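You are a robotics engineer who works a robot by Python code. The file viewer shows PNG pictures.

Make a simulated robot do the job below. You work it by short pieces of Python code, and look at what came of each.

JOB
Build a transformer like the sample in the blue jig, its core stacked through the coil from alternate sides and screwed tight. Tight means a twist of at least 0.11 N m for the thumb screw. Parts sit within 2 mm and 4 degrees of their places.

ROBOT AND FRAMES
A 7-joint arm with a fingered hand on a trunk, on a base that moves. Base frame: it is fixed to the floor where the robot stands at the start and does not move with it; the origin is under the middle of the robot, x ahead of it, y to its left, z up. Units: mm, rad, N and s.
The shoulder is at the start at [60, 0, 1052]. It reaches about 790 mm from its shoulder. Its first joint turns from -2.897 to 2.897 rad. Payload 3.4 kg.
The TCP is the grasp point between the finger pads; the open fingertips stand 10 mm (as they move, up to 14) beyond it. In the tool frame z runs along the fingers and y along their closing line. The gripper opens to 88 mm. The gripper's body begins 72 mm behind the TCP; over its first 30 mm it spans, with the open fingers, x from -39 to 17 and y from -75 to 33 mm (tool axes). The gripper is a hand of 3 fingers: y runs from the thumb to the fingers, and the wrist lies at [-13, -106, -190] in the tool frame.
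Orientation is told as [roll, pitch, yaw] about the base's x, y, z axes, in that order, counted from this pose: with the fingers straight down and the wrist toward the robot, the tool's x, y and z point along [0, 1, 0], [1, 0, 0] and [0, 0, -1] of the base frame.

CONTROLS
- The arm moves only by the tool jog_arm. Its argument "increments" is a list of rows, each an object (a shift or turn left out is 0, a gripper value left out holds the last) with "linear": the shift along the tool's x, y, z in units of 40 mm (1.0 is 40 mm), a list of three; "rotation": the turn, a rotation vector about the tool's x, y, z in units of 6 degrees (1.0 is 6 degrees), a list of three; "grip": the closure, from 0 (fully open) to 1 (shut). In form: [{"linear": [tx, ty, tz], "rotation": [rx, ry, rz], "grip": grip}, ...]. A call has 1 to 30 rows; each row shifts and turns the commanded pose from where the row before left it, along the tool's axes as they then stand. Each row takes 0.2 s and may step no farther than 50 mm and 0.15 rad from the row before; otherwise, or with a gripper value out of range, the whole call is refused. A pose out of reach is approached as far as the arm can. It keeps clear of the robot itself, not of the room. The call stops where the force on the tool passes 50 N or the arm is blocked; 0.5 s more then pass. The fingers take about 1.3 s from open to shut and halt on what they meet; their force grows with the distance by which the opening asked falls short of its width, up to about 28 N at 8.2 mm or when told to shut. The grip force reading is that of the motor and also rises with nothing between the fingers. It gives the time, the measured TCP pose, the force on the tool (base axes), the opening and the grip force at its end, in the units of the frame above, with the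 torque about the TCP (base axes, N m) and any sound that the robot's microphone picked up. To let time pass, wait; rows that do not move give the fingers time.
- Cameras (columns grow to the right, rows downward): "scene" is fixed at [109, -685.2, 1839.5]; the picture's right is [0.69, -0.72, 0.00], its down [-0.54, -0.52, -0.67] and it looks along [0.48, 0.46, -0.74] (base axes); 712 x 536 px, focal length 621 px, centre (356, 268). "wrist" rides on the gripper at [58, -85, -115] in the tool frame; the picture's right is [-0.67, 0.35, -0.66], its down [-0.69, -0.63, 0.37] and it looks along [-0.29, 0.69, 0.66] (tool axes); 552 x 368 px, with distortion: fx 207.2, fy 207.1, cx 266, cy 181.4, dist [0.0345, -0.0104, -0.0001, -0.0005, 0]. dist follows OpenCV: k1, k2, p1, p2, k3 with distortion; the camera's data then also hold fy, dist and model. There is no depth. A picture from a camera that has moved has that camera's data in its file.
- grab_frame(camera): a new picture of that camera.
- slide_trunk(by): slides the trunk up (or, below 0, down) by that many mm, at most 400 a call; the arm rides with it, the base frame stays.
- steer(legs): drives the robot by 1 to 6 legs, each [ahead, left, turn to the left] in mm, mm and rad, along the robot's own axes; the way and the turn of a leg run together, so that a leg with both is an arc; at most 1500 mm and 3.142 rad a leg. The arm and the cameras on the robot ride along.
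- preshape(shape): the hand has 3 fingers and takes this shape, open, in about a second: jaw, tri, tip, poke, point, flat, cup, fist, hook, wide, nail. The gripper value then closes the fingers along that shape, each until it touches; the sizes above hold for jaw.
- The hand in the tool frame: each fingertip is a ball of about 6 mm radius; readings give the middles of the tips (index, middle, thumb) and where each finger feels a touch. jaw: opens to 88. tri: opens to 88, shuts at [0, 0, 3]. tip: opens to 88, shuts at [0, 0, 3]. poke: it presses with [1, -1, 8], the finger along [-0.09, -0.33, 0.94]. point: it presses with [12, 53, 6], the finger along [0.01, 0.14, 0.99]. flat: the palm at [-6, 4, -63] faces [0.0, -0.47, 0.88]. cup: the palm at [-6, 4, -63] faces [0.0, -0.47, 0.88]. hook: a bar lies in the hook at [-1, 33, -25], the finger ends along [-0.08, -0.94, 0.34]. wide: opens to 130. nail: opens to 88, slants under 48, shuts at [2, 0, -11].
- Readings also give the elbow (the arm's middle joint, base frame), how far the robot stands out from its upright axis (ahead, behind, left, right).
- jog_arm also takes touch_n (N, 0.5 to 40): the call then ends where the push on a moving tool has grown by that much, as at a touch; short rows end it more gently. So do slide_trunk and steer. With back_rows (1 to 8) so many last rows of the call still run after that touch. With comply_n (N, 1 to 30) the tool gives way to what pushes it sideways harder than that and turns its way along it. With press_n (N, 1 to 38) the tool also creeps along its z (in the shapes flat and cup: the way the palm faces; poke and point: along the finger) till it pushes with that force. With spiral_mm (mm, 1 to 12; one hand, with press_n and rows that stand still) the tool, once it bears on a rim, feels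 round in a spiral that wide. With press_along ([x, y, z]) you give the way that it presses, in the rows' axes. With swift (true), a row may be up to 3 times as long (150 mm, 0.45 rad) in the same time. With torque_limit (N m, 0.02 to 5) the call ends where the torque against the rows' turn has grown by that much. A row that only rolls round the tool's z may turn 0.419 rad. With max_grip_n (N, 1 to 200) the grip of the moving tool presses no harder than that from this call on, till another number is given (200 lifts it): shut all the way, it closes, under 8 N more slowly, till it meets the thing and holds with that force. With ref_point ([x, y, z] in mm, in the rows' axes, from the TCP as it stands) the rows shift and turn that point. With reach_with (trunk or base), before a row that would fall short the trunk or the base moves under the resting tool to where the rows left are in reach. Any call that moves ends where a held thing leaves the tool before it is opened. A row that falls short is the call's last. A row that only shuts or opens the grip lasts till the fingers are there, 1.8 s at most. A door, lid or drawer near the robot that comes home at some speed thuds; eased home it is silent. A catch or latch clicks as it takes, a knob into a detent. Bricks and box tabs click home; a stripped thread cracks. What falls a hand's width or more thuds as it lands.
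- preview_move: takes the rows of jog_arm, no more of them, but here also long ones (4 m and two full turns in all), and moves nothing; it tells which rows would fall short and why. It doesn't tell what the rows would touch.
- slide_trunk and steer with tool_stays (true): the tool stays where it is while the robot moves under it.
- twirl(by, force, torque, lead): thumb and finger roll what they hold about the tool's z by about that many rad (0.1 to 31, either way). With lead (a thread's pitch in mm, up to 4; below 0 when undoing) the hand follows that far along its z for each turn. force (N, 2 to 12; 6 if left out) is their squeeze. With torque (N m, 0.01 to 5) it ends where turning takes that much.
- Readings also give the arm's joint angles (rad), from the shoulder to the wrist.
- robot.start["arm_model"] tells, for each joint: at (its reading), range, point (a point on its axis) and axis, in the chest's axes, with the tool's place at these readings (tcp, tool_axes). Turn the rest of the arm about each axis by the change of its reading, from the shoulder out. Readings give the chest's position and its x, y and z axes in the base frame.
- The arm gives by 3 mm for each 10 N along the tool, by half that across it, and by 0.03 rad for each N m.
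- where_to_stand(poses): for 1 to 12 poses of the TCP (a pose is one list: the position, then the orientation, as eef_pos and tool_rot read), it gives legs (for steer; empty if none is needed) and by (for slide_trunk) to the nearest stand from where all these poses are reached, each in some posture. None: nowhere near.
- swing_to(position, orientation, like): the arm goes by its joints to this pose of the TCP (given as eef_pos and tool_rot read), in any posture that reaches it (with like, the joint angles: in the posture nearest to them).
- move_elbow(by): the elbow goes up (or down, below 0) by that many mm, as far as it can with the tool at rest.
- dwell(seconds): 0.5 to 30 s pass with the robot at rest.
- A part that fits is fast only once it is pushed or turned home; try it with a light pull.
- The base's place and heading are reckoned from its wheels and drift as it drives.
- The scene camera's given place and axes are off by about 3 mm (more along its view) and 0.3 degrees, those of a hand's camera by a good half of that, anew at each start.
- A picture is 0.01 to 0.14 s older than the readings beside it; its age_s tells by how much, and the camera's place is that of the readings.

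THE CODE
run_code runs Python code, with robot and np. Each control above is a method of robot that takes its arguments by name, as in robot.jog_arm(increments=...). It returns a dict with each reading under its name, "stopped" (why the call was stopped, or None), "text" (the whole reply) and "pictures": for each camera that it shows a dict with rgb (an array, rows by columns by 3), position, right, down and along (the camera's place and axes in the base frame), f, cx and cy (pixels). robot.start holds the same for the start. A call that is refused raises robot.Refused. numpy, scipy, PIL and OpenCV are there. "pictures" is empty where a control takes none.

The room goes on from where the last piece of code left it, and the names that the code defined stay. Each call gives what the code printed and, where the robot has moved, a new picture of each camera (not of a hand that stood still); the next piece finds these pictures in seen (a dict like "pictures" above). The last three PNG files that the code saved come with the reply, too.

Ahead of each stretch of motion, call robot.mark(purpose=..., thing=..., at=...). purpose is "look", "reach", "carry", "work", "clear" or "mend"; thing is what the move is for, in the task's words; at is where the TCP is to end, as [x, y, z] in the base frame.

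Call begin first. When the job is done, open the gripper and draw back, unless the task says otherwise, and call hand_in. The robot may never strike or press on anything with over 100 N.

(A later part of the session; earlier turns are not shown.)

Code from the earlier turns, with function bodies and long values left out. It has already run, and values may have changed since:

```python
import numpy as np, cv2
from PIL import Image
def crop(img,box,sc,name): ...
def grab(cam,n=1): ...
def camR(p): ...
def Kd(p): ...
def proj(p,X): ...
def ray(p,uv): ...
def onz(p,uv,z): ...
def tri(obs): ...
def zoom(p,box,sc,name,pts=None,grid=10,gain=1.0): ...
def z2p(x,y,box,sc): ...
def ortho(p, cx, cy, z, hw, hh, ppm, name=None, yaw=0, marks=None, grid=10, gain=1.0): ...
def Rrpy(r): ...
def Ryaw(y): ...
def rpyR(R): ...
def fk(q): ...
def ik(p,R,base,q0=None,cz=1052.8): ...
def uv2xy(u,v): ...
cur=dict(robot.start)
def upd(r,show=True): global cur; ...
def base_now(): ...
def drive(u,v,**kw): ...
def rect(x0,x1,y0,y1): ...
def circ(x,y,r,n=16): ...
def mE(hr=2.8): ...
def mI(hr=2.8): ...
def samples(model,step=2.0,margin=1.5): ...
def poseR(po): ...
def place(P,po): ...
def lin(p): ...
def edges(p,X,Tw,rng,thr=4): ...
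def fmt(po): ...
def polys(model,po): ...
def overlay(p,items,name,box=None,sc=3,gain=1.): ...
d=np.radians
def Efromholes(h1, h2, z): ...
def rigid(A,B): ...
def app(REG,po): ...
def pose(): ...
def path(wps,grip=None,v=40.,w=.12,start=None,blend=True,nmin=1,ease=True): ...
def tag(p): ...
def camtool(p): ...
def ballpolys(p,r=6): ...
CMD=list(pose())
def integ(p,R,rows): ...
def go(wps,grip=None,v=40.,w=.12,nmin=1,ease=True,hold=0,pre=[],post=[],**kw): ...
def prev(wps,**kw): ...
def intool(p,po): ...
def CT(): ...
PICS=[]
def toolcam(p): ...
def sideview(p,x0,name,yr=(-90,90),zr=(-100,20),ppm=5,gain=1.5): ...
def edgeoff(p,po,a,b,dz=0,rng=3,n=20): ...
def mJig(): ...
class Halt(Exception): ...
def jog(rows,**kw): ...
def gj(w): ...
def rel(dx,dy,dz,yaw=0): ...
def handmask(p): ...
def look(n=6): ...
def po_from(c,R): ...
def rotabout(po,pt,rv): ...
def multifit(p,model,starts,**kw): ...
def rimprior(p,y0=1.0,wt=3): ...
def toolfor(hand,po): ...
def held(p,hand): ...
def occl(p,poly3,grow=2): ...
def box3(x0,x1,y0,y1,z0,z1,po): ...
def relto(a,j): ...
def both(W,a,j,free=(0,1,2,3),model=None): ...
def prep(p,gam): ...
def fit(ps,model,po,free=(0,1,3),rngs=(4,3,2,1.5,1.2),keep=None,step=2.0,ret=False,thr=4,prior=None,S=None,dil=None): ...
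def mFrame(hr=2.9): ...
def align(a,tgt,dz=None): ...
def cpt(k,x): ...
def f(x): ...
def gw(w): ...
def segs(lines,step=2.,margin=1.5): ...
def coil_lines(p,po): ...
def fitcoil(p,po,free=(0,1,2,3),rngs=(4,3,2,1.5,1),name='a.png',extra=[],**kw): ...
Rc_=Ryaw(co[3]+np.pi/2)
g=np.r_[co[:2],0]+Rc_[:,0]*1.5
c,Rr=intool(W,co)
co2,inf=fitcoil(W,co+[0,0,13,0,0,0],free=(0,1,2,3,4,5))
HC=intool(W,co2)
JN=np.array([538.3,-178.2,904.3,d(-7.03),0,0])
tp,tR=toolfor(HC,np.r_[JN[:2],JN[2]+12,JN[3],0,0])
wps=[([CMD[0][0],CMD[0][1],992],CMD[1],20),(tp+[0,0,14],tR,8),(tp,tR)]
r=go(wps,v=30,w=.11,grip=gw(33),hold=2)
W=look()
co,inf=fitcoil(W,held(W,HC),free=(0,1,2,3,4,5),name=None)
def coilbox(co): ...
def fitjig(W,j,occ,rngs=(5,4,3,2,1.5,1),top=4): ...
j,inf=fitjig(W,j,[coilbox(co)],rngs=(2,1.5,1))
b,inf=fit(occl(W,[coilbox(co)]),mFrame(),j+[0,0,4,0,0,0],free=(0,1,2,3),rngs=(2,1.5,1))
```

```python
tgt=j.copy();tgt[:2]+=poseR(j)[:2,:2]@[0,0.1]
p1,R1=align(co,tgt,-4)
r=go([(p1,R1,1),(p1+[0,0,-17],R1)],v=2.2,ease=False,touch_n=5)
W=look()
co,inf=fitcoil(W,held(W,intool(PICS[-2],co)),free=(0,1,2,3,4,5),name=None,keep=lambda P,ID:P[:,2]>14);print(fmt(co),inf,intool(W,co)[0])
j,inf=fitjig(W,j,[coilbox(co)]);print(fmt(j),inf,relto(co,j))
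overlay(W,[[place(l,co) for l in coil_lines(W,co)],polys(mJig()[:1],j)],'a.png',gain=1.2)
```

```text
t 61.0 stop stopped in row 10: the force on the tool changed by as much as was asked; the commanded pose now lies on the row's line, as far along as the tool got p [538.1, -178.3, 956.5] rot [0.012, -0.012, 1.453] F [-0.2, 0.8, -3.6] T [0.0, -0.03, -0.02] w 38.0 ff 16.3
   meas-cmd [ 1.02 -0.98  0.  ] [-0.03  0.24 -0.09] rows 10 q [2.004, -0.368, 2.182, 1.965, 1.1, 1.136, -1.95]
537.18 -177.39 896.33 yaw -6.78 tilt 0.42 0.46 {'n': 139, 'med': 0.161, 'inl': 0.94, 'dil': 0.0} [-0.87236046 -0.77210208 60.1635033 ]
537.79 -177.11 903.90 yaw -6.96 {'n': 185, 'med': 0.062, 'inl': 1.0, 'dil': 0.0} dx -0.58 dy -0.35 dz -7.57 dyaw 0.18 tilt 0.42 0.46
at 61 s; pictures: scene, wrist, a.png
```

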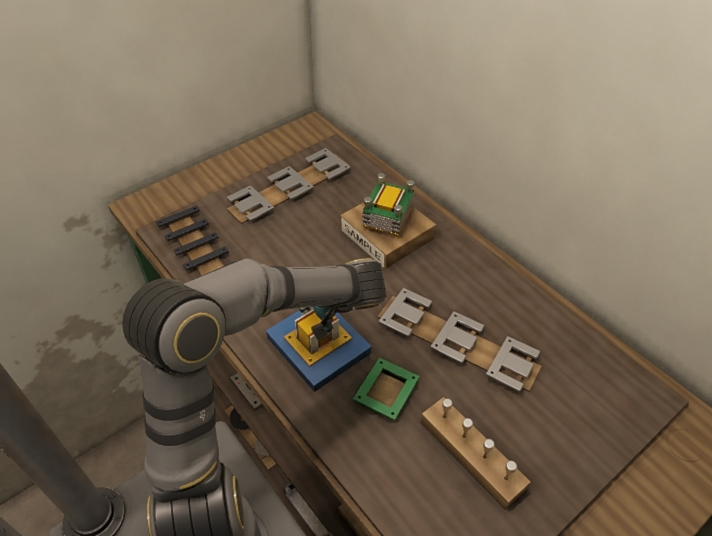

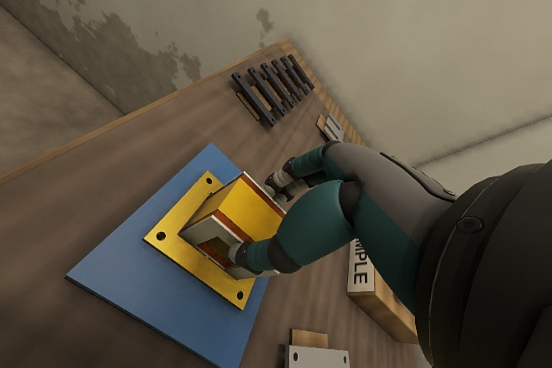

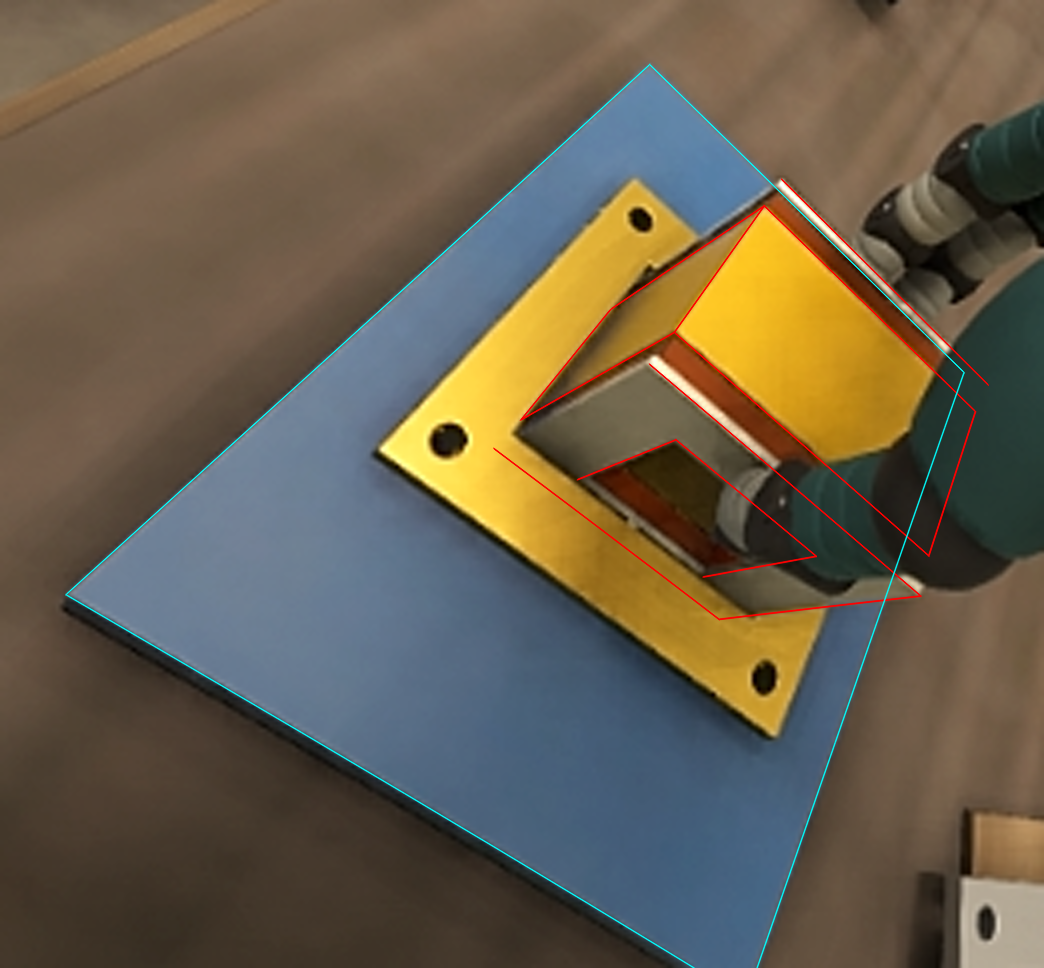

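```python
r=go([rel(0,0,1.8)],v=2,post=[{'grip':gw(64)}]);print(r.get('touch'))
robot.mark(purpose='reach',thing='E lamination',at=[746,-457,894])
E=np.array([749.7,-472.8,899.3,d(12.05),0,0]);GY=15.7
Re=Ryaw(E[3]);g=place([[0,GY]],E)[0]
wps=[(CMD[0]+[0,0,40],CMD[1],14),(g+[0,0,70],Re,30),(g+[0,0,22],Re)]
prev(wps)
r=go(wps,grip=(gw(108),3),w=.13)
W=look()
def mE(hr=3.0): return [np.array([[-48,40],[-48,-24],[-32,-24],[-32,24],[-16,24],[-16,-24],[16,-24],[16,24],[32,24],[32,-24],[48,-24],[48,40]],float),circ(-40,32,hr),circ(40,32,hr)]
notips=lambda P,ID:P[:,1]>-21
E,inf=fit(W,mE(),E,free=(0,1,2,3),rngs=(5,4,3,2,1.5,1),keep=notips);print(fmt(E),inf,intool(W,E)[0])
overlay(W,[polys(mE(),E),ballpolys(W)],'a.png',gain=1.1)
S2=grab('scene',6);zoom(S2,(270,280,380,395),8,'b.png',gain=1.2)
```

```text
t 62.4 stop None p [538.1, -179.5, 954.0] rot [0.012, -0.014, 1.453] F [0.2, -0.8, 1.0] T [0.0, 0.02, 0.0] w 67.5 ff 0.1
   meas-cmd [ 1.03 -2.2  -0.7 ] [ 0.08  0.23 -0.09] rows 2 q [2.007, -0.375, 2.185, 1.97, 1.108, 1.134, -1.96]
None
every row is in reach
fingertips at the last pose, as now bent (base frame): [[784.0, -446.0, 917.0], [787.0, -459.0, 917.0], [710.0, -467.0, 918.0]]
t 65.5 stop None p [747.9, -457.4, 922.5] rot [-0.005, 0.004, 0.21] F [0.5, -0.1, 0.4] T [-0.01, 0.0, -0.01] w 106.7 ff 0.0
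   meas-cmd [1.48 0.05 1.2 ] [-0.33  0.16 -0.02] rows 13 q [2.693, -1.023, 2.077, 1.318, 1.511, 0.995, -1.241]
748.17 -472.94 899.61 yaw 12.15 {'n': 188, 'med': 0.09, 'inl': 0.99, 'dil': 0.0} [-15.42726995  -1.42544745  21.76567472]
at 66 s; pictures: scene, wrist, a.png, b.png
```

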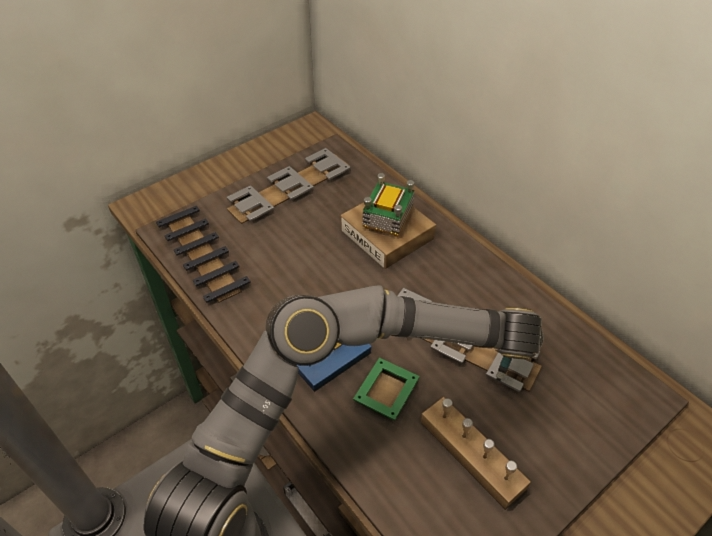

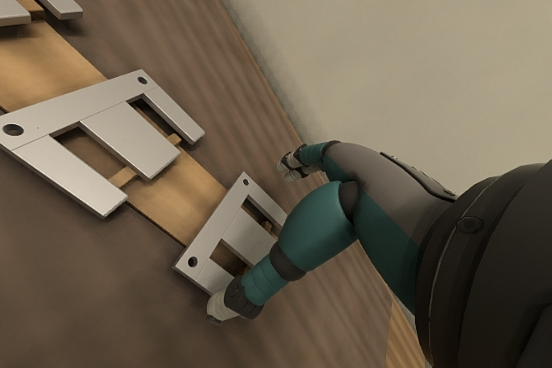

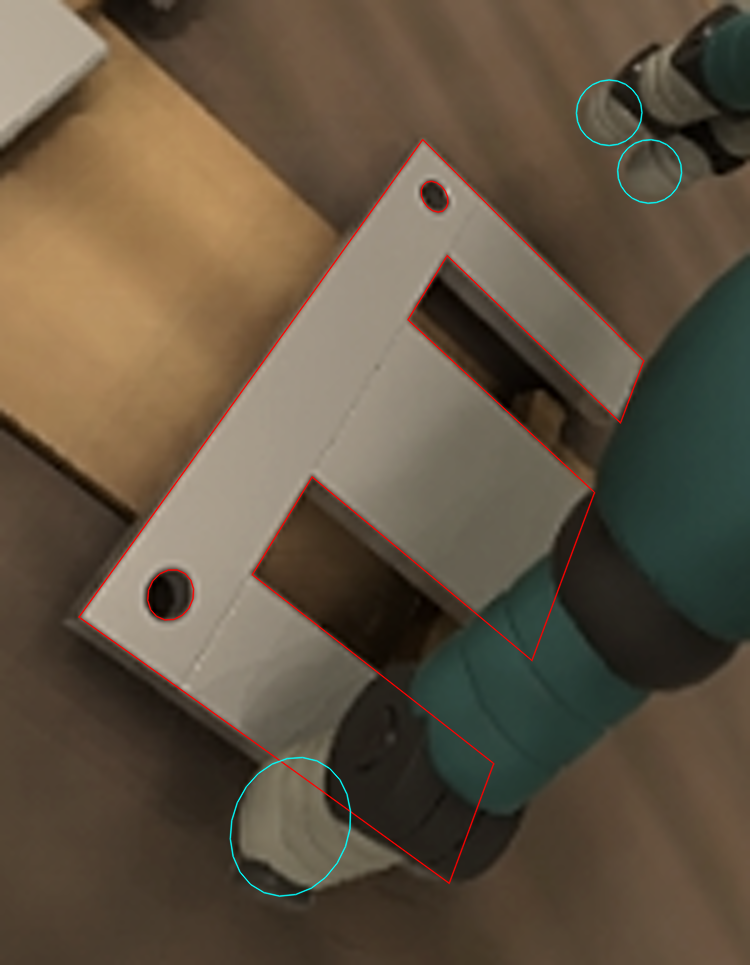

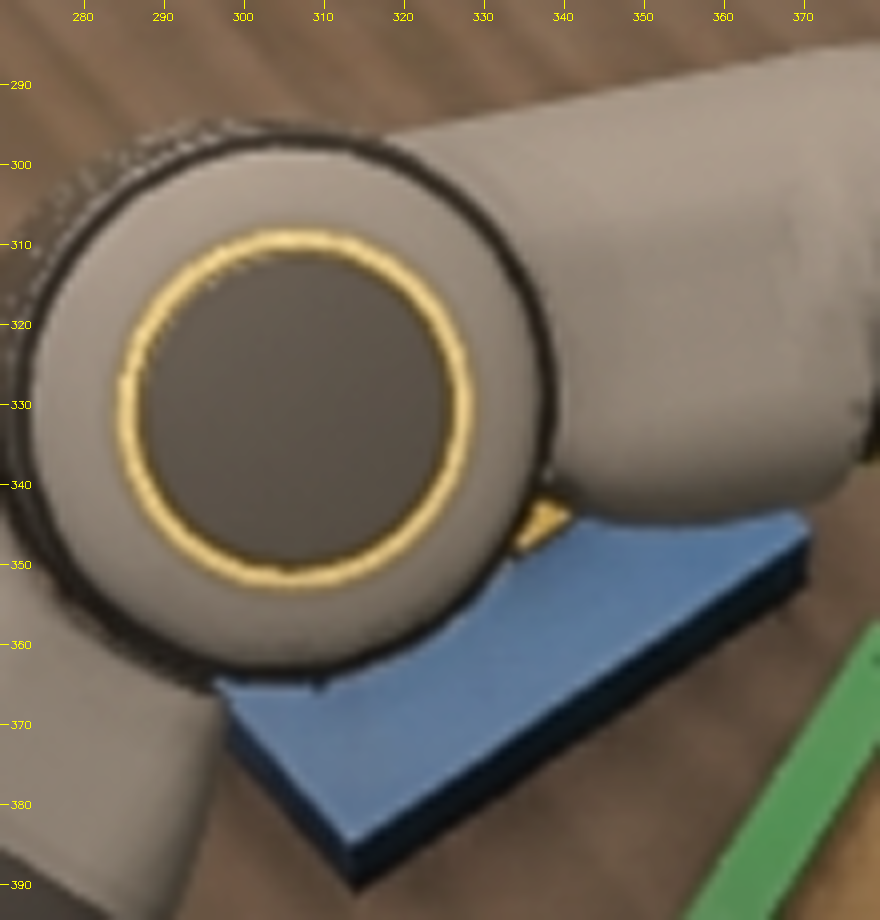

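```python
print(cur['elbow'])
c,Rr=intool(W,E)
r=go([rel(c[0]+GY,c[1],c[2]+5.2)],v=12,post=[{'grip':gw(84)},{},{}],max_grip_n=12);print(r['fingertips'],r.get('touch'),r.get('mean force'))
W=look();E1,inf=fit(W,mE(),E,free=(0,1,2,3,4,5),rngs=(4,3,2,1.5,1),keep=notips);print(fmt(E1),inf,intool(W,E1)[0])
overlay(W,[polys(mE(),E1),ballpolys(W)],'a.png',gain=1.1)
robot.mark(purpose='carry',thing='E lamination',at=[543,-139,915])
r=go([rel(0,0,-7)],v=4,hold=3);print(r['fingertips'],r.get('touch'),r.get('mean force'))
W=look();E2,inf=fit(W,mE(),E1+[0,0,6,0,0,0],free=(0,1,2,3,4,5),rngs=(4,3,2,1.5,1),keep=notips);print(fmt(E2),inf,intool(W,E2)[0])
overlay(W,[polys(mE(),E2),ballpolys(W)],'b.png',gain=1.1)
```

```text
[406.1, -302.5, 1171.8]
t 67.8 stop None p [744.9, -458.3, 894.9] rot [-0.005, 0.004, 0.21] F [-2.1, -0.7, 1.5] T [-0.02, 0.04, 0.04] w 95.1 ff 11.8
   meas-cmd [-0.07 -0.82  0.57] [-0.33  0.16 -0.02] rows 7 q [2.674, -1.093, 2.054, 1.346, 1.614, 0.993, -1.297]
[[6.1, 52.1, 0.4], [-9.3, 52.3, 1.8], [0.2, -53.4, 0.6]] [[4.9, 47.5, -5.5], [-10.0, 47.9, 1.3], [-0.3, -47.6, -5.0]] [-1.03, -0.63, 0.5]
748.98 -473.19 898.97 yaw 12.36 tilt 0.97 0.07 {'n': 124, 'med': 0.061, 'inl': 1.0, 'dil': 0.0} [-16.2308085    0.61631348  -4.56420469]
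t 69.3 stop None p [745.8, -459.1, 899.9] rot [-0.003, 0.004, 0.212] F [-0.4, 1.2, -1.8] T [0.01, -0.01, 0.03] w 94.0 ff 11.8
   meas-cmd [ 0.83 -1.62 -1.43] [-0.22  0.19  0.1 ] rows 7 q [2.67, -1.084, 2.046, 1.347, 1.606, 1.0, -1.29]
[[4.7, 53.2, 0.5], [-9.1, 53.5, 1.8], [-0.5, -51.8, -0.2]] [[5.9, 48.2, -4.7], [-9.1, 49.0, 1.7], [-0.3, -47.4, -3.9]] [0.29, -0.09, -2.01]
749.63 -472.82 904.70 yaw 12.32 tilt 1.98 0.45 {'n': 134, 'med': 0.072, 'inl': 1.0, 'dil': 0.0} [-15.99472796   1.31170378  -3.31581824]
at 69 s; pictures: scene, wrist, a.png, b.png
```

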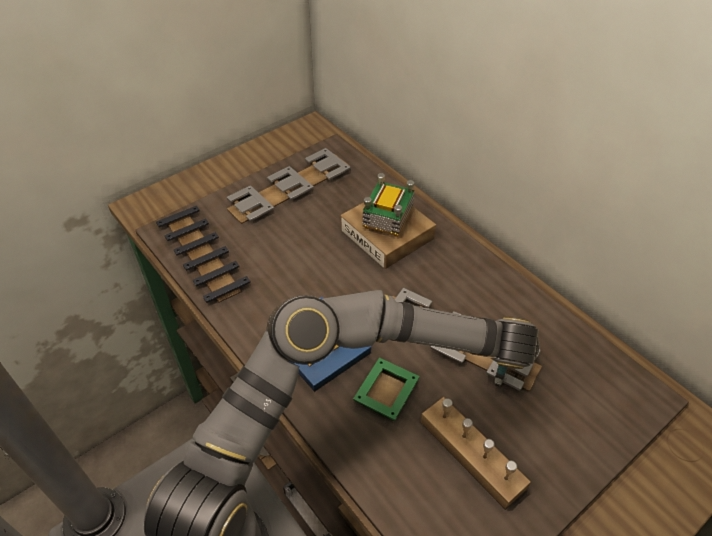

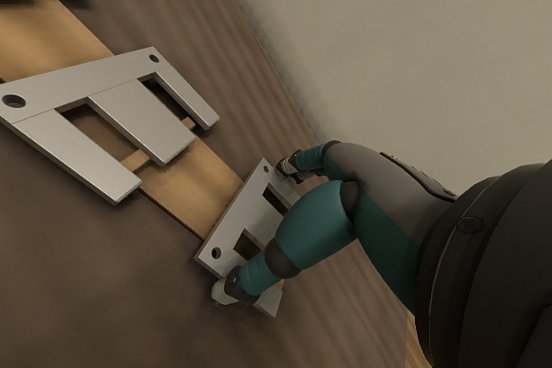

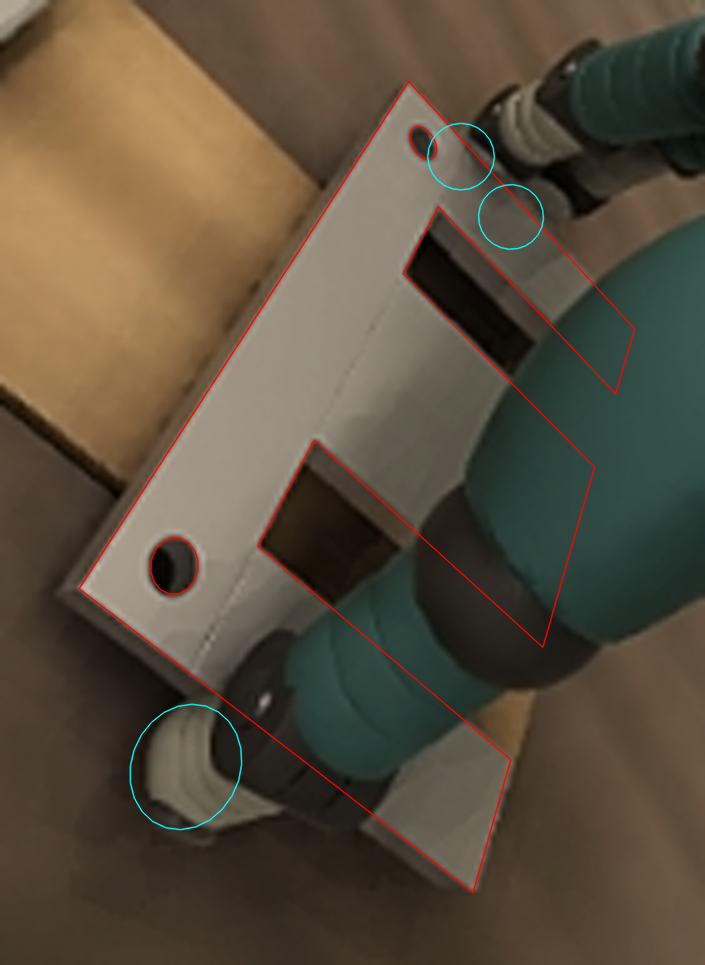

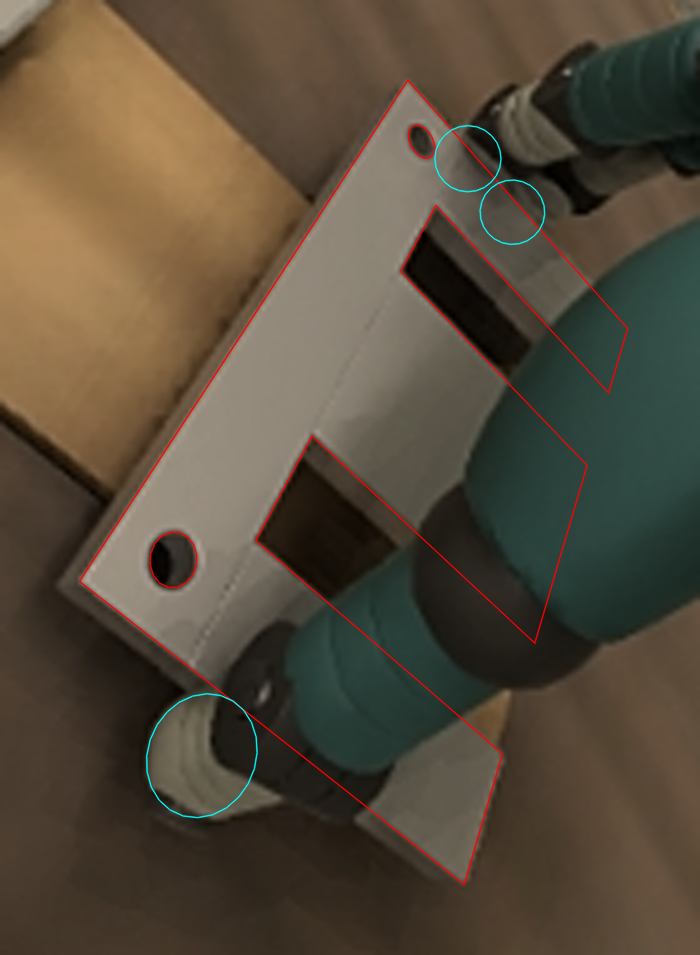

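```python
r=upd(robot.dwell(seconds=2.0));print(r['fingertips'],r.get('touch'))
W=look();E3,inf=fit(W,mE(),E2,free=(0,1,2,3,4,5),rngs=(3,2,1.5,1),keep=notips);print(fmt(E3),inf,intool(W,E3)[0])
```

```text
t 71.3 stop None p [745.8, -459.2, 899.9] rot [-0.003, 0.004, 0.212] F [0.6, -0.2, -2.2] T [0.01, -0.02, -0.02] w 94.7 ff 11.6
[[5.2, 51.5, -0.3], [-9.5, 52.2, 1.7], [-1.1, -52.9, -0.3]] [[6.4, 47.6, -4.1], [-8.9, 48.7, 1.2], [0.1, -48.3, -3.5]]
748.91 -472.87 903.33 yaw 12.58 tilt 6.03 1.42 {'n': 132, 'med': 0.065, 'inl': 1.0, 'dil': 0.0} [-15.88465552   0.60559954  -1.94204283]
at 71 s; pictures: scene, wrist
```

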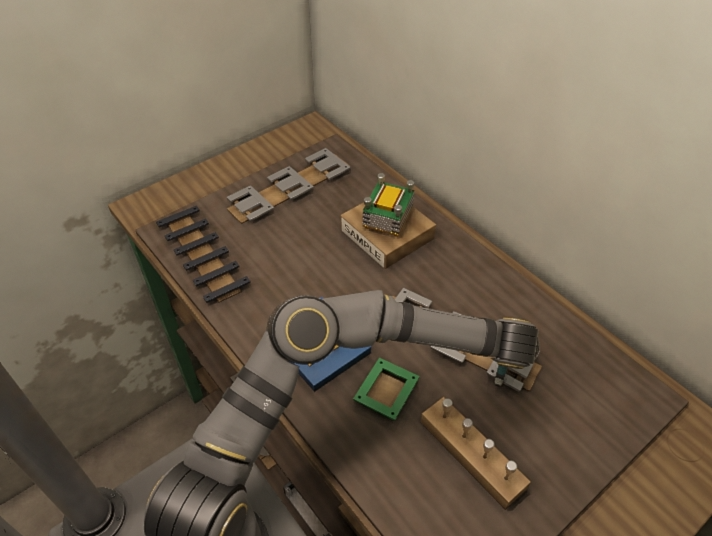

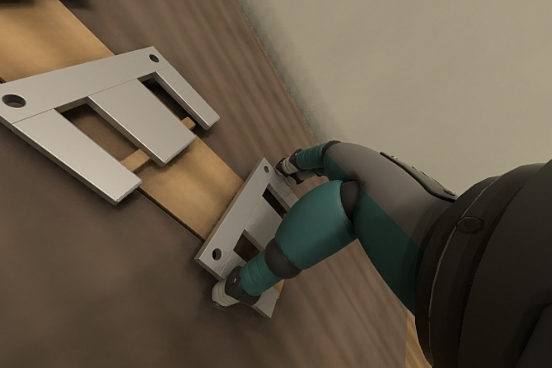

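```python
robot.mark(purpose='mend',thing='E lamination',at=[746,-462,893])
r=go([rel(0,0,6.0)],v=3,post=[{'grip':gw(106)}])
W=look();E,inf=fit(W,mE(),E,free=(0,1,2,3),rngs=(4,3,2,1.5,1),keep=notips);print(fmt(E),inf,intool(W,E)[0])
GY=10.7
def grasp_rel(W,po,gy,ztop):
    c=W['tR'].T@(place([[0,gy]],po)[0]-W['tp']);ty=np.arctan2(W['tR'][1,1],W['tR'][0,1]);dy=(po[3]-ty+np.pi/2)%np.pi-np.pi/2
    return rel(c[0],c[1],c[2]-ztop,dy)
r=go([grasp_rel(W,E,GY,-6.0)],v=6,post=[{'grip':gw(82)},{}],max_grip_n=18);print(r['fingertips'],r.get('touch'),r.get('mean force'))
W=look();E1,inf=fit(W,mE(),E,free=(0,1,2,3,4,5),rngs=(4,3,2,1.5,1),keep=notips);print(fmt(E1),inf,intool(W,E1)[0])
robot.mark(purpose='carry',thing='E lamination',at=[543,-139,915])
r=go([rel(0,0,-10)],v=5,hold=3);print(r['fingertips'],r.get('touch'),r.get('mean force'))
W=look();E2,inf=fit(W,mE(),E1+[0,0,9,0,0,0],free=(0,1,2,3,4,5),rngs=(4,3,2,1.5,1),keep=notips);print(fmt(E2),inf,intool(W,E2)[0])
overlay(W,[polys(mE(),E2),ballpolys(W)],'b.png',gain=1.1)
```

```text
t 73.3 stop None p [744.2, -459.0, 894.9] rot [-0.005, 0.004, 0.212] F [-0.1, -0.6, -0.3] T [0.0, 0.01, -0.01] w 106.2 ff 0.0
   meas-cmd [-0.77 -1.52 -0.43] [-0.33  0.16  0.1 ] rows 5 q [2.672, -1.089, 2.053, 1.351, 1.614, 0.995, -1.3]
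749.02 -472.75 900.29 yaw 12.61 {'n': 141, 'med': 0.074, 'inl': 0.99, 'dil': 0.0} [-15.80980461   0.73460114  -4.88223005]
t 74.6 stop None p [747.1, -462.2, 895.6] rot [-0.006, 0.006, 0.217] F [-0.7, 0.1, 2.8] T [0.01, 0.14, -0.04] w 90.6 ff 18.4
   meas-cmd [0.44 0.14 1.33] [-0.41  0.26 -0.13] rows 3 q [2.695, -1.098, 2.054, 1.323, 1.609, 1.009, -1.299]
[[4.6, 51.8, 1.1], [-8.9, 50.9, 1.8], [-0.3, -53.6, -0.1]] [[5.4, 47.4, -3.8], [-8.8, 46.7, 2.0], [0.6, -48.7, -3.4]] [-0.87, 0.41, 4.05]
749.04 -472.93 897.34 yaw 12.60 tilt 0.48 0.26 {'n': 156, 'med': 0.078, 'inl': 0.98, 'dil': 0.0} [-1.08703202e+01  6.71342656e-03 -3.01255197e+00]
t 76.4 stop stopped in row 7: the held thing left the tool; the commanded pose is now the measured one p [748.3, -462.6, 903.6] rot [0.0, 0.006, 0.218] F [1.4, -0.1, -0.9] T [-0.01, -0.04, 0.03] w 78.4 ff 0.1
   meas-cmd [ 1.64 -0.26  0.  ] [-0.07  0.34 -0.08] rows 7 q [2.698, -1.091, 2.046, 1.311, 1.599, 1.023, -1.279]
Traceback (most recent call last):
  File "code44", line 12, in <module>
    r=go([rel(0,0,-10)],v=5,hold=3);print(r['fingertips'],r.get('touch'),r.get('mean force'))
  File "code14", line 24, in go
    return jog(pre+path(wps,grip,v,w,start=st,nmin=nmin,ease=ease)+post+[{}]*hold,**kw)
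  File "code19", line 8, in jog
    if r['stopped'] and not(('touch_n' in kw or 'torque_limit' in kw) and 'left the tool' not in r['stopped']): raise Halt(r['stopped'])
                                                                                                                ^^^^^^^^^^^^^^^^^^^^^^^^
Halt: stopped in row 7: the held thing left the tool; the commanded pose is now the measured one
at 76 s; pictures: scene, wrist
```

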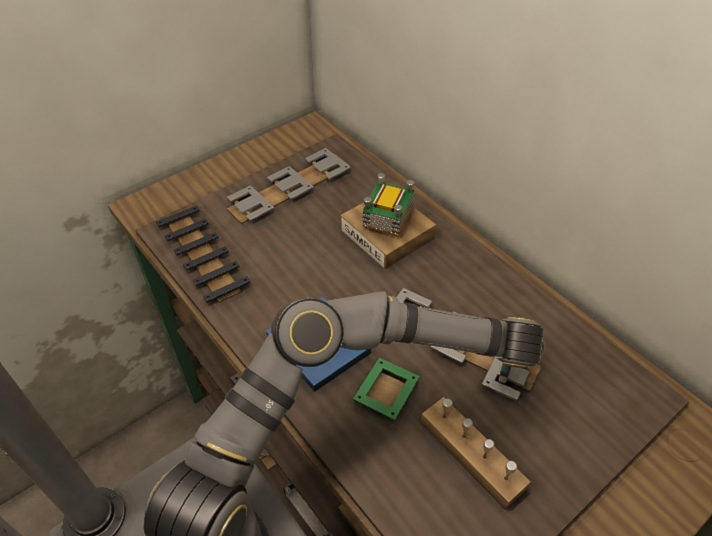

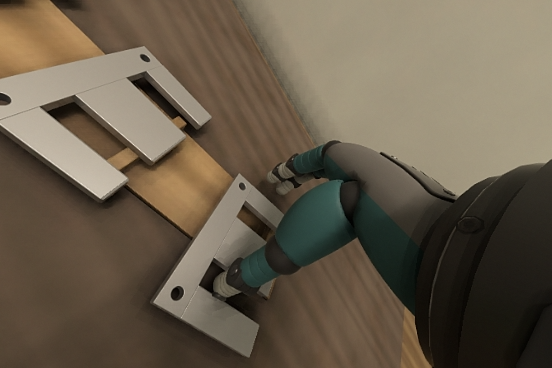

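```python
print(cur['text'])
W=look()
E,inf=multifit(W,mE(),[np.r_[place([[dx,dy]],E1)[0][:2],899.5,E1[3]+d(y),0,0] for dx in(-24,-20,-16,-12) for dy in(-3,1) for y in(-3,0,3)],free=(0,1,2,3),rngs=(4,3,2,1.5,1),keep=notips);print(fmt(E),inf)
overlay(W,[polys(mE(),E),ballpolys(W)],'a.png',gain=1.1)
ims=[];ims2=[]
for i in (-7,-6,-5,-4,-3,-2,-1):
    p=PICS[i];print(i,p['tips'].tolist())
    ims.append(cv2.resize(np.clip(p['rgb'][255:330,198:268]*1.7,0,255).astype(np.uint8),None,fx=5,fy=5,interpolation=cv2.INTER_CUBIC))
    ims2.append(cv2.resize(np.clip(p['rgb'][135:200,262:332]*1.7,0,255).astype(np.uint8),None,fx=5,fy=5,interpolation=cv2.INTER_CUBIC))
Image.fromarray(np.vstack([np.hstack(ims[:4]),np.hstack(ims[3:])])).save('b.png');Image.fromarray(np.vstack([np.hstack(ims2[:4]),np.hstack(ims2[3:])])).save('c.png')
```

```text
time_s: 76.4
eef_pos: [748.3, -462.6, 903.6]
tool_rot: [0.0, 0.006, 0.218]
ft_force: [1.4, -0.1, -0.9]
mean force: [3.67, 0.9, 5.23]
wrist_torque: [-0.01, -0.04, 0.03]
gripper_width: 78.4
finger_force: 0.1
shape: wide
fingertips: [[4.1, 47.8, 2.6], [-8.7, 47.6, 3.0], [0.3, -48.6, 1.9]]
touch: [-, -, [3.8, -54.7, 5.3]]
joint angles: [2.698, -1.091, 2.046, 1.311, 1.599, 1.023, -1.279]
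elbow: [415.1, -301.6, 1160.1]
joints allow a turn about the tool's z of: [1.92, -0.349]
trunk travel left (down, up): [-526.0, 64.0]
robot x, y, heading: [121.3, -335.0, -0.141]
stands out: [705.0, 261.0, 266.0, 269.0]
chest position: [120.7, -336.0, 1054.7]
chest axes: [[0.9908, -0.1352, -0.0002], [0.1352, 0.9908, -0.0003], [0.0002, 0.0003, 1.0]]
stopped in row 7: the held thing left the tool; the commanded pose is now the measured one
727.61 -477.75 899.84 yaw 14.73 {'n': 191, 'med': 0.097, 'inl': 0.92, 'dil': 0.0}
-7 [[5.3, 60.7, -3.7], [-8.9, 60.5, -1.5], [-0.1, -60.3, -3.9]]
-6 [[6.1, 52.1, 0.4], [-9.3, 52.3, 1.8], [0.2, -53.4, 0.6]]
-5 [[4.7, 53.2, 0.5], [-9.1, 53.5, 1.8], [-0.5, -51.8, -0.2]]
-4 [[5.2, 51.5, -0.3], [-9.5, 52.2, 1.7], [-1.1, -52.9, -0.3]]
-3 [[6.0, 57.9, -3.0], [-8.5, 58.9, -2.1], [-0.8, -60.4, -3.2]]
-2 [[4.6, 51.8, 1.1], [-8.9, 50.9, 1.8], [-0.3, -53.6, -0.1]]
-1 [[4.1, 47.8, 2.6], [-8.7, 47.6, 3.0], [0.3, -48.6, 1.9]]
at 76 s; pictures: a.png, b.png, c.png
```

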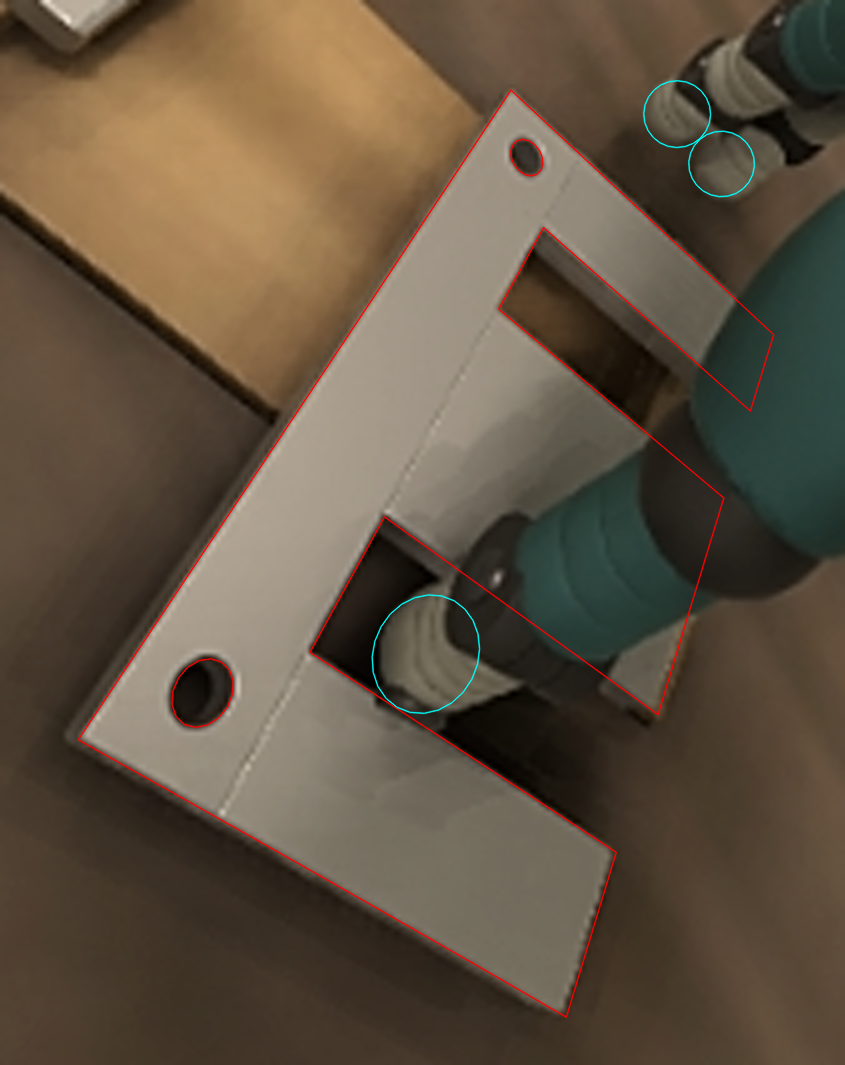

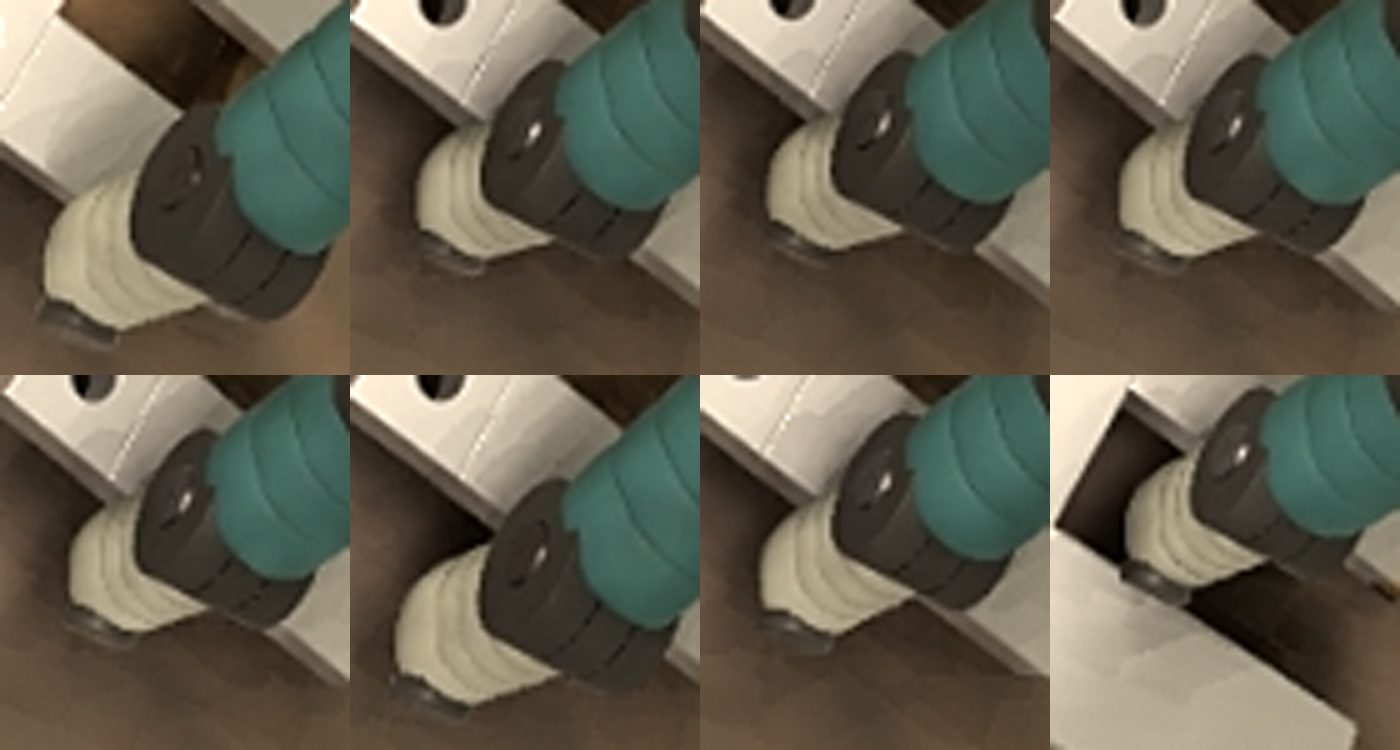

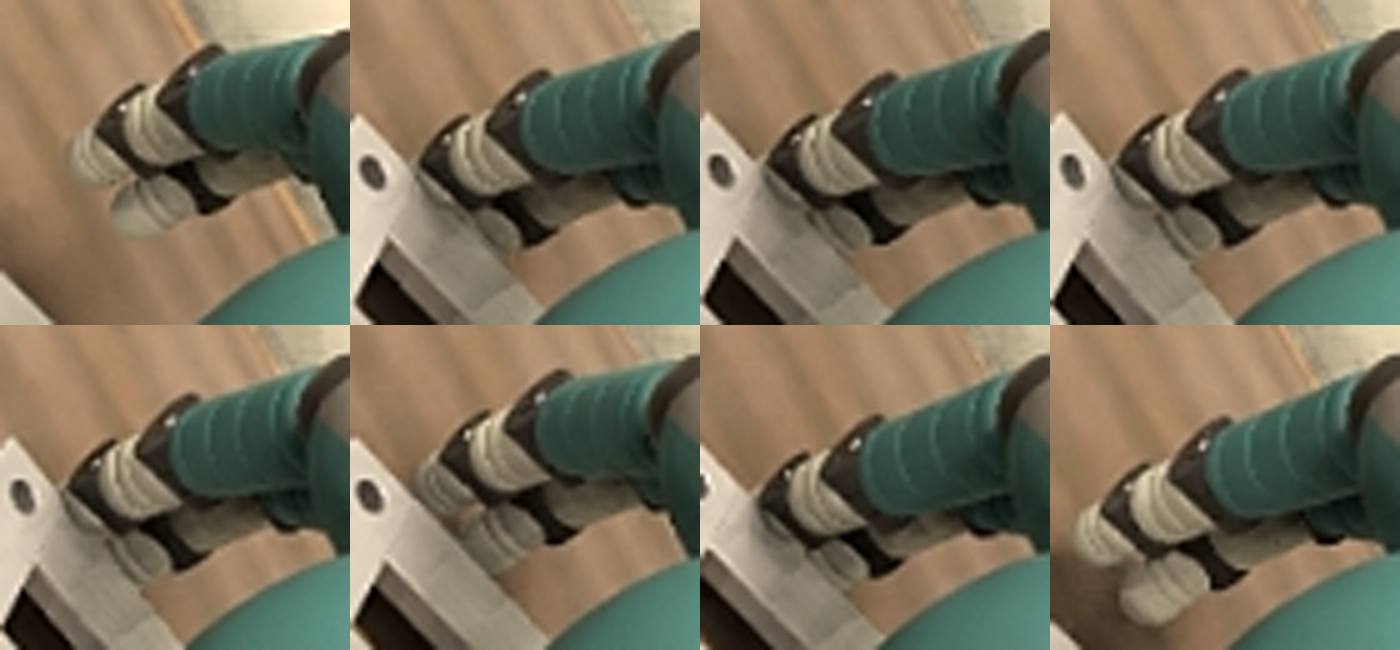

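```python
robot.mark(purpose='mend',thing='E lamination',at=[725,-467,893])
p1,R1=grasp_rel(W,E,GY,-7.0)
r=go([(CMD[0]+[0,0,12],CMD[1],6),(p1+[0,0,22],R1,8),(p1+[0,0,14],R1)],v=14,grip=(gw(109),1))
W=look();E,inf=fit(W,mE(),E,free=(0,1,2,3),rngs=(4,3,2,1.5,1),keep=notips);print(fmt(E),inf,intool(W,E)[0],r['fingertips'])
r=go([grasp_rel(W,E,GY,-7.0)],v=8)
W=look();E,inf=fit(W,mE(),E,free=(0,1,2,3),rngs=(4,3,2,1.5,1),keep=notips);print(fmt(E),inf,intool(W,E)[0])
overlay(W,[polys(mE(),E),ballpolys(W)],'a.png',gain=1.1)
```

```text
t 77.9 stop None p [727.3, -467.5, 906.8] rot [-0.002, 0.003, 0.255] F [0.4, 0.6, 0.0] T [0.01, -0.02, 0.0] w 103.6 ff 0.1
   meas-cmd [ 2.39 -0.09  0.05] [-0.15  0.14 -0.16] rows 5 q [2.676, -1.037, 2.039, 1.421, 1.607, 1.049, -1.393]
726.70 -477.31 900.00 yaw 15.13 {'n': 184, 'med': 0.104, 'inl': 1.0, 'dil': 0.0} [-10.02234552  -0.73837696   6.76339316] [[4.4, 59.5, -1.8], [-8.6, 60.1, -3.0], [0.3, -61.6, -4.3]]
t 79.1 stop None p [727.1, -467.6, 893.0] rot [-0.001, 0.006, 0.263] F [0.2, -0.4, 0.5] T [-0.02, 0.01, -0.02] w 103.6 ff 0.0
   meas-cmd [ 3.17 -0.63 -0.  ] [-0.15  0.32 -0.24] rows 4 q [2.684, -1.056, 2.059, 1.424, 1.632, 1.037, -1.424]
726.18 -477.07 899.78 yaw 15.13 {'n': 154, 'med': 0.096, 'inl': 0.99, 'dil': 0.0} [-10.33955119  -0.48161961  -6.76687461]
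at 79 s; pictures: scene, wrist, a.png
```

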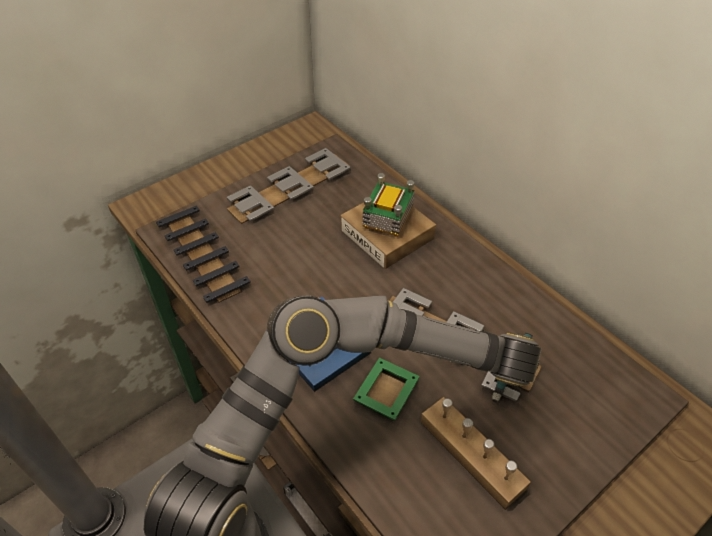

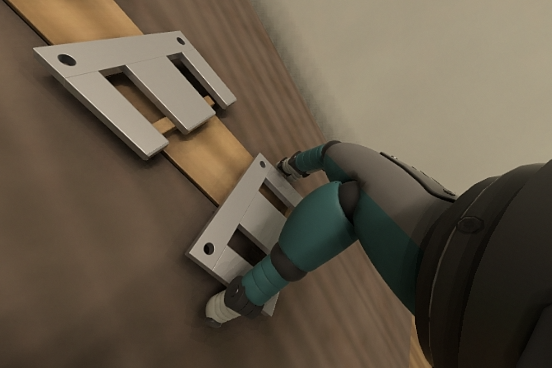

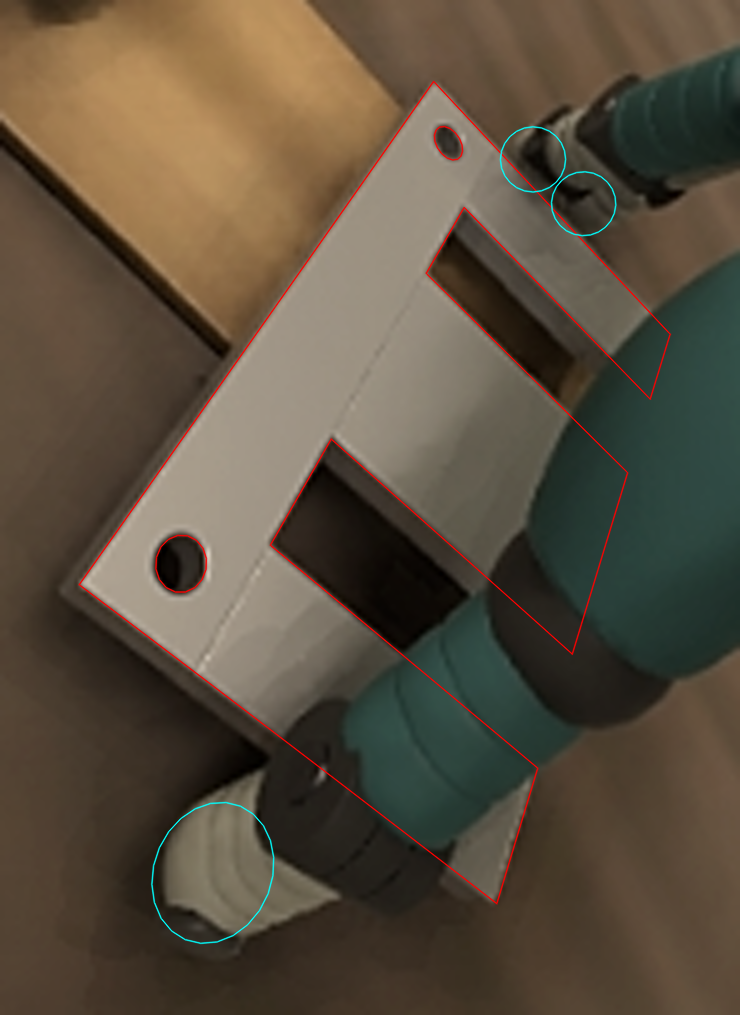

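```python
def fitE(W,E0,free=(0,1,2,3,4,5),rngs=(4,3,2,1.5,1),tagn='E'):
    E_,inf=fit(W,mE(),E0,free=free,rngs=rngs,keep=notips)
    print(tagn,fmt(E_),inf,'COM in tool',(W['tR'].T@(place([[0,10.7]],E_)[0]-W['tp'])).round(2));return E_
r=jog([{'grip':gw(86)},{},{}],max_grip_n=9);print(r['fingertips'],r.get('touch'),r.get('mean force'))
W=look();E1=fitE(W,E)
robot.mark(purpose='carry',thing='E lamination',at=[543,-139,915])
r=go([rel(0,0,-9)],v=5,hold=3);print(r['fingertips'],r.get('touch'),r.get('mean force'))
W=look();E2=fitE(W,E1+[0,0,8,0,0,0])
r=upd(robot.dwell(seconds=2.0));print(r['fingertips'],r.get('touch'))
W=look();E3=fitE(W,E2)
overlay(W,[polys(mE(),E3),ballpolys(W)],'b.png',gain=1.1)
```

```text
t 80.1 stop None p [727.4, -467.9, 894.1] rot [-0.001, 0.002, 0.263] F [1.0, 0.8, 2.0] T [0.07, -0.18, 0.0] w 99.5 ff 5.9
   meas-cmd [ 3.47 -0.93  1.1 ] [-0.09  0.1  -0.24] rows 3 q [2.684, -1.054, 2.059, 1.428, 1.635, 1.035, -1.429]
[[3.7, 51.3, 1.3], [-8.4, 58.5, -2.2], [0.2, -57.1, -1.8]] [[5.1, 44.5, -6.6], None, [-0.3, -52.3, -6.2]] [0.98, 0.43, 1.38]
E 723.69 -477.47 898.98 yaw 15.33 tilt 0.64 0.48 {'n': 153, 'med': 0.063, 'inl': 0.99, 'dil': 0.0} COM in tool [ 0.63 -3.01 -6.12]
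t 81.6 stop None p [726.0, -467.3, 900.8] rot [-0.001, 0.003, 0.264] F [-1.7, -0.6, -1.1] T [0.0, -0.04, 0.02] w 94.7 ff 9.5
   meas-cmd [ 2.07 -0.33 -1.2 ] [-0.1   0.15 -0.19] rows 7 q [2.676, -1.044, 2.047, 1.426, 1.62, 1.045, -1.41]
[[5.3, 50.4, 2.4], [-9.5, 53.0, 0.0], [0.1, -53.6, 0.2]] [[4.9, 47.3, 0.4], None, [-0.6, -49.4, -3.1]] [-0.65, -0.08, -0.87]
E 726.47 -476.43 903.37 yaw 15.60 tilt -0.54 3.10 {'n': 160, 'med': 0.081, 'inl': 0.99, 'dil': 0.0} COM in tool [ 0.91 -0.11 -1.42]
t 83.6 stop None p [725.2, -467.5, 901.4] rot [-0.001, 0.0, 0.264] F [-1.0, 0.1, 0.5] T [0.02, -0.13, 0.0] w 95.8 ff 9.5
[[5.3, 50.4, 2.4], [-9.5, 53.0, 0.0], [0.5, -51.4, 0.0]] [[4.8, 48.0, 1.5], None, [0.7, -48.2, -2.1]]
E 726.70 -475.85 903.38 yaw 15.10 tilt -0.65 3.76 {'n': 159, 'med': 0.083, 'inl': 1.0, 'dil': 0.0} COM in tool [ 1.41  0.36 -1.45]
at 84 s; pictures: scene, wrist, b.png
```

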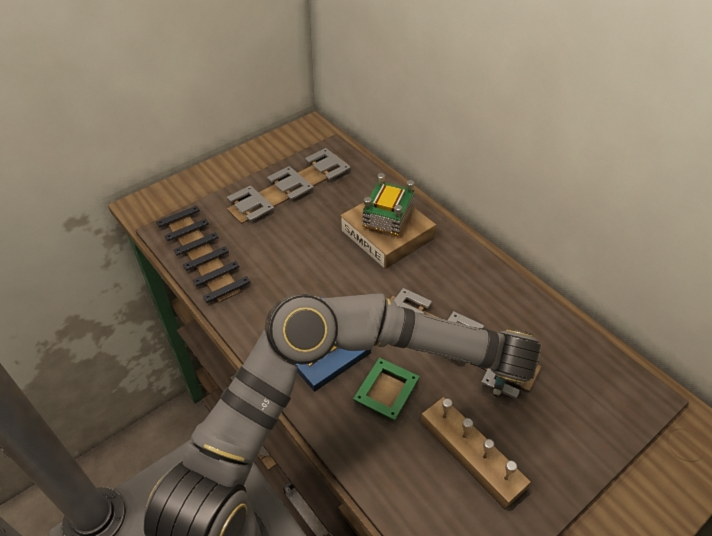

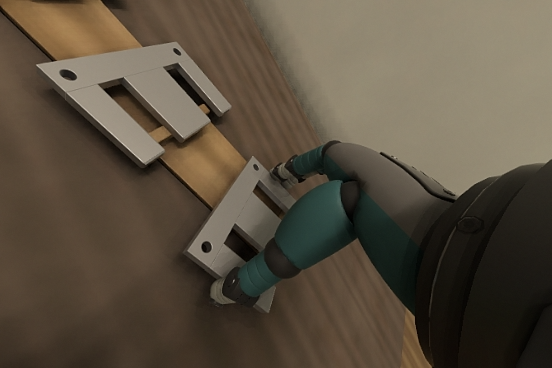

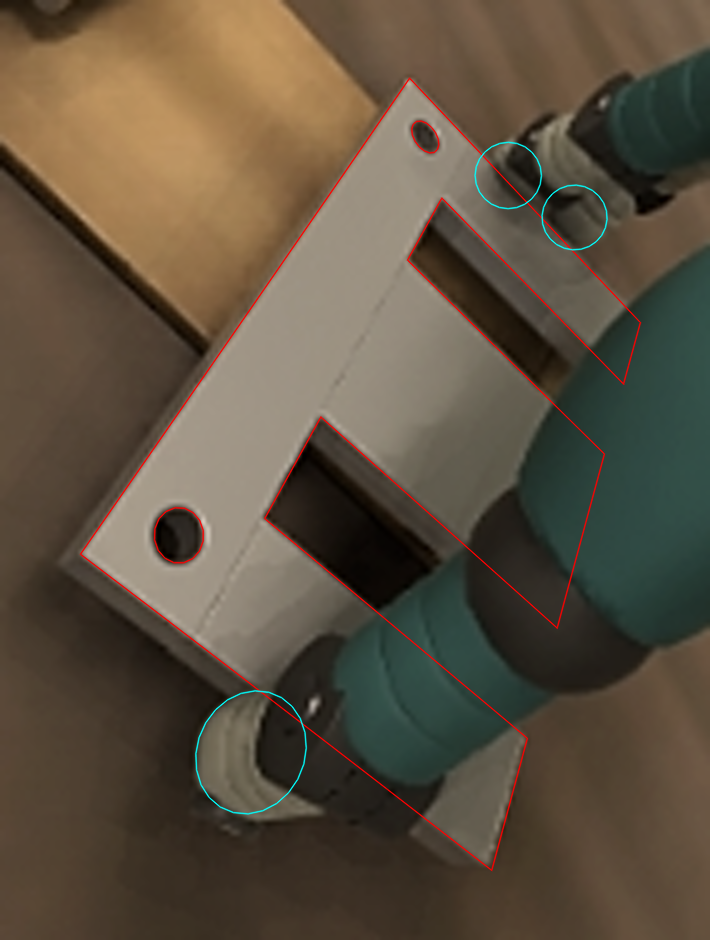

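```python
robot.mark(purpose='mend',thing='E lamination',at=[745,-462,893])
r=go([rel(0,18,2.0,d(-2.5))],v=6,w=.02,post=[{'grip':gw(110)}])
W=look();E=fitE(W,np.r_[place([[18,0]],E3)[0][:2],899.8,E3[3]-d(2.5),0,0],free=(0,1,2,3),rngs=(6,4,3,2,1.5,1))
overlay(W,[polys(mE(),E),ballpolys(W)],'a.png',gain=1.1);print(r['fingertips'])
```

```text
t 89.7 stop None p [742.7, -461.5, 901.3] rot [0.0, 0.006, 0.226] F [0.2, 0.1, 0.4] T [-0.03, 0.03, 0.0] w 104.6 ff 0.0
   meas-cmd [1.41 0.72 1.3 ] [-0.08  0.34  0.14] rows 6 q [2.688, -1.084, 2.049, 1.346, 1.611, 1.019, -1.316]
E 741.87 -472.07 900.01 yaw 13.41 {'n': 175, 'med': 0.097, 'inl': 0.99, 'dil': 0.0} COM in tool [ 0.97 -1.72  0.  ]
[[4.9, 60.5, -3.6], [-8.6, 60.5, -3.1], [-0.5, -60.8, -3.9]]
at 90 s; pictures: scene, wrist, a.png
```

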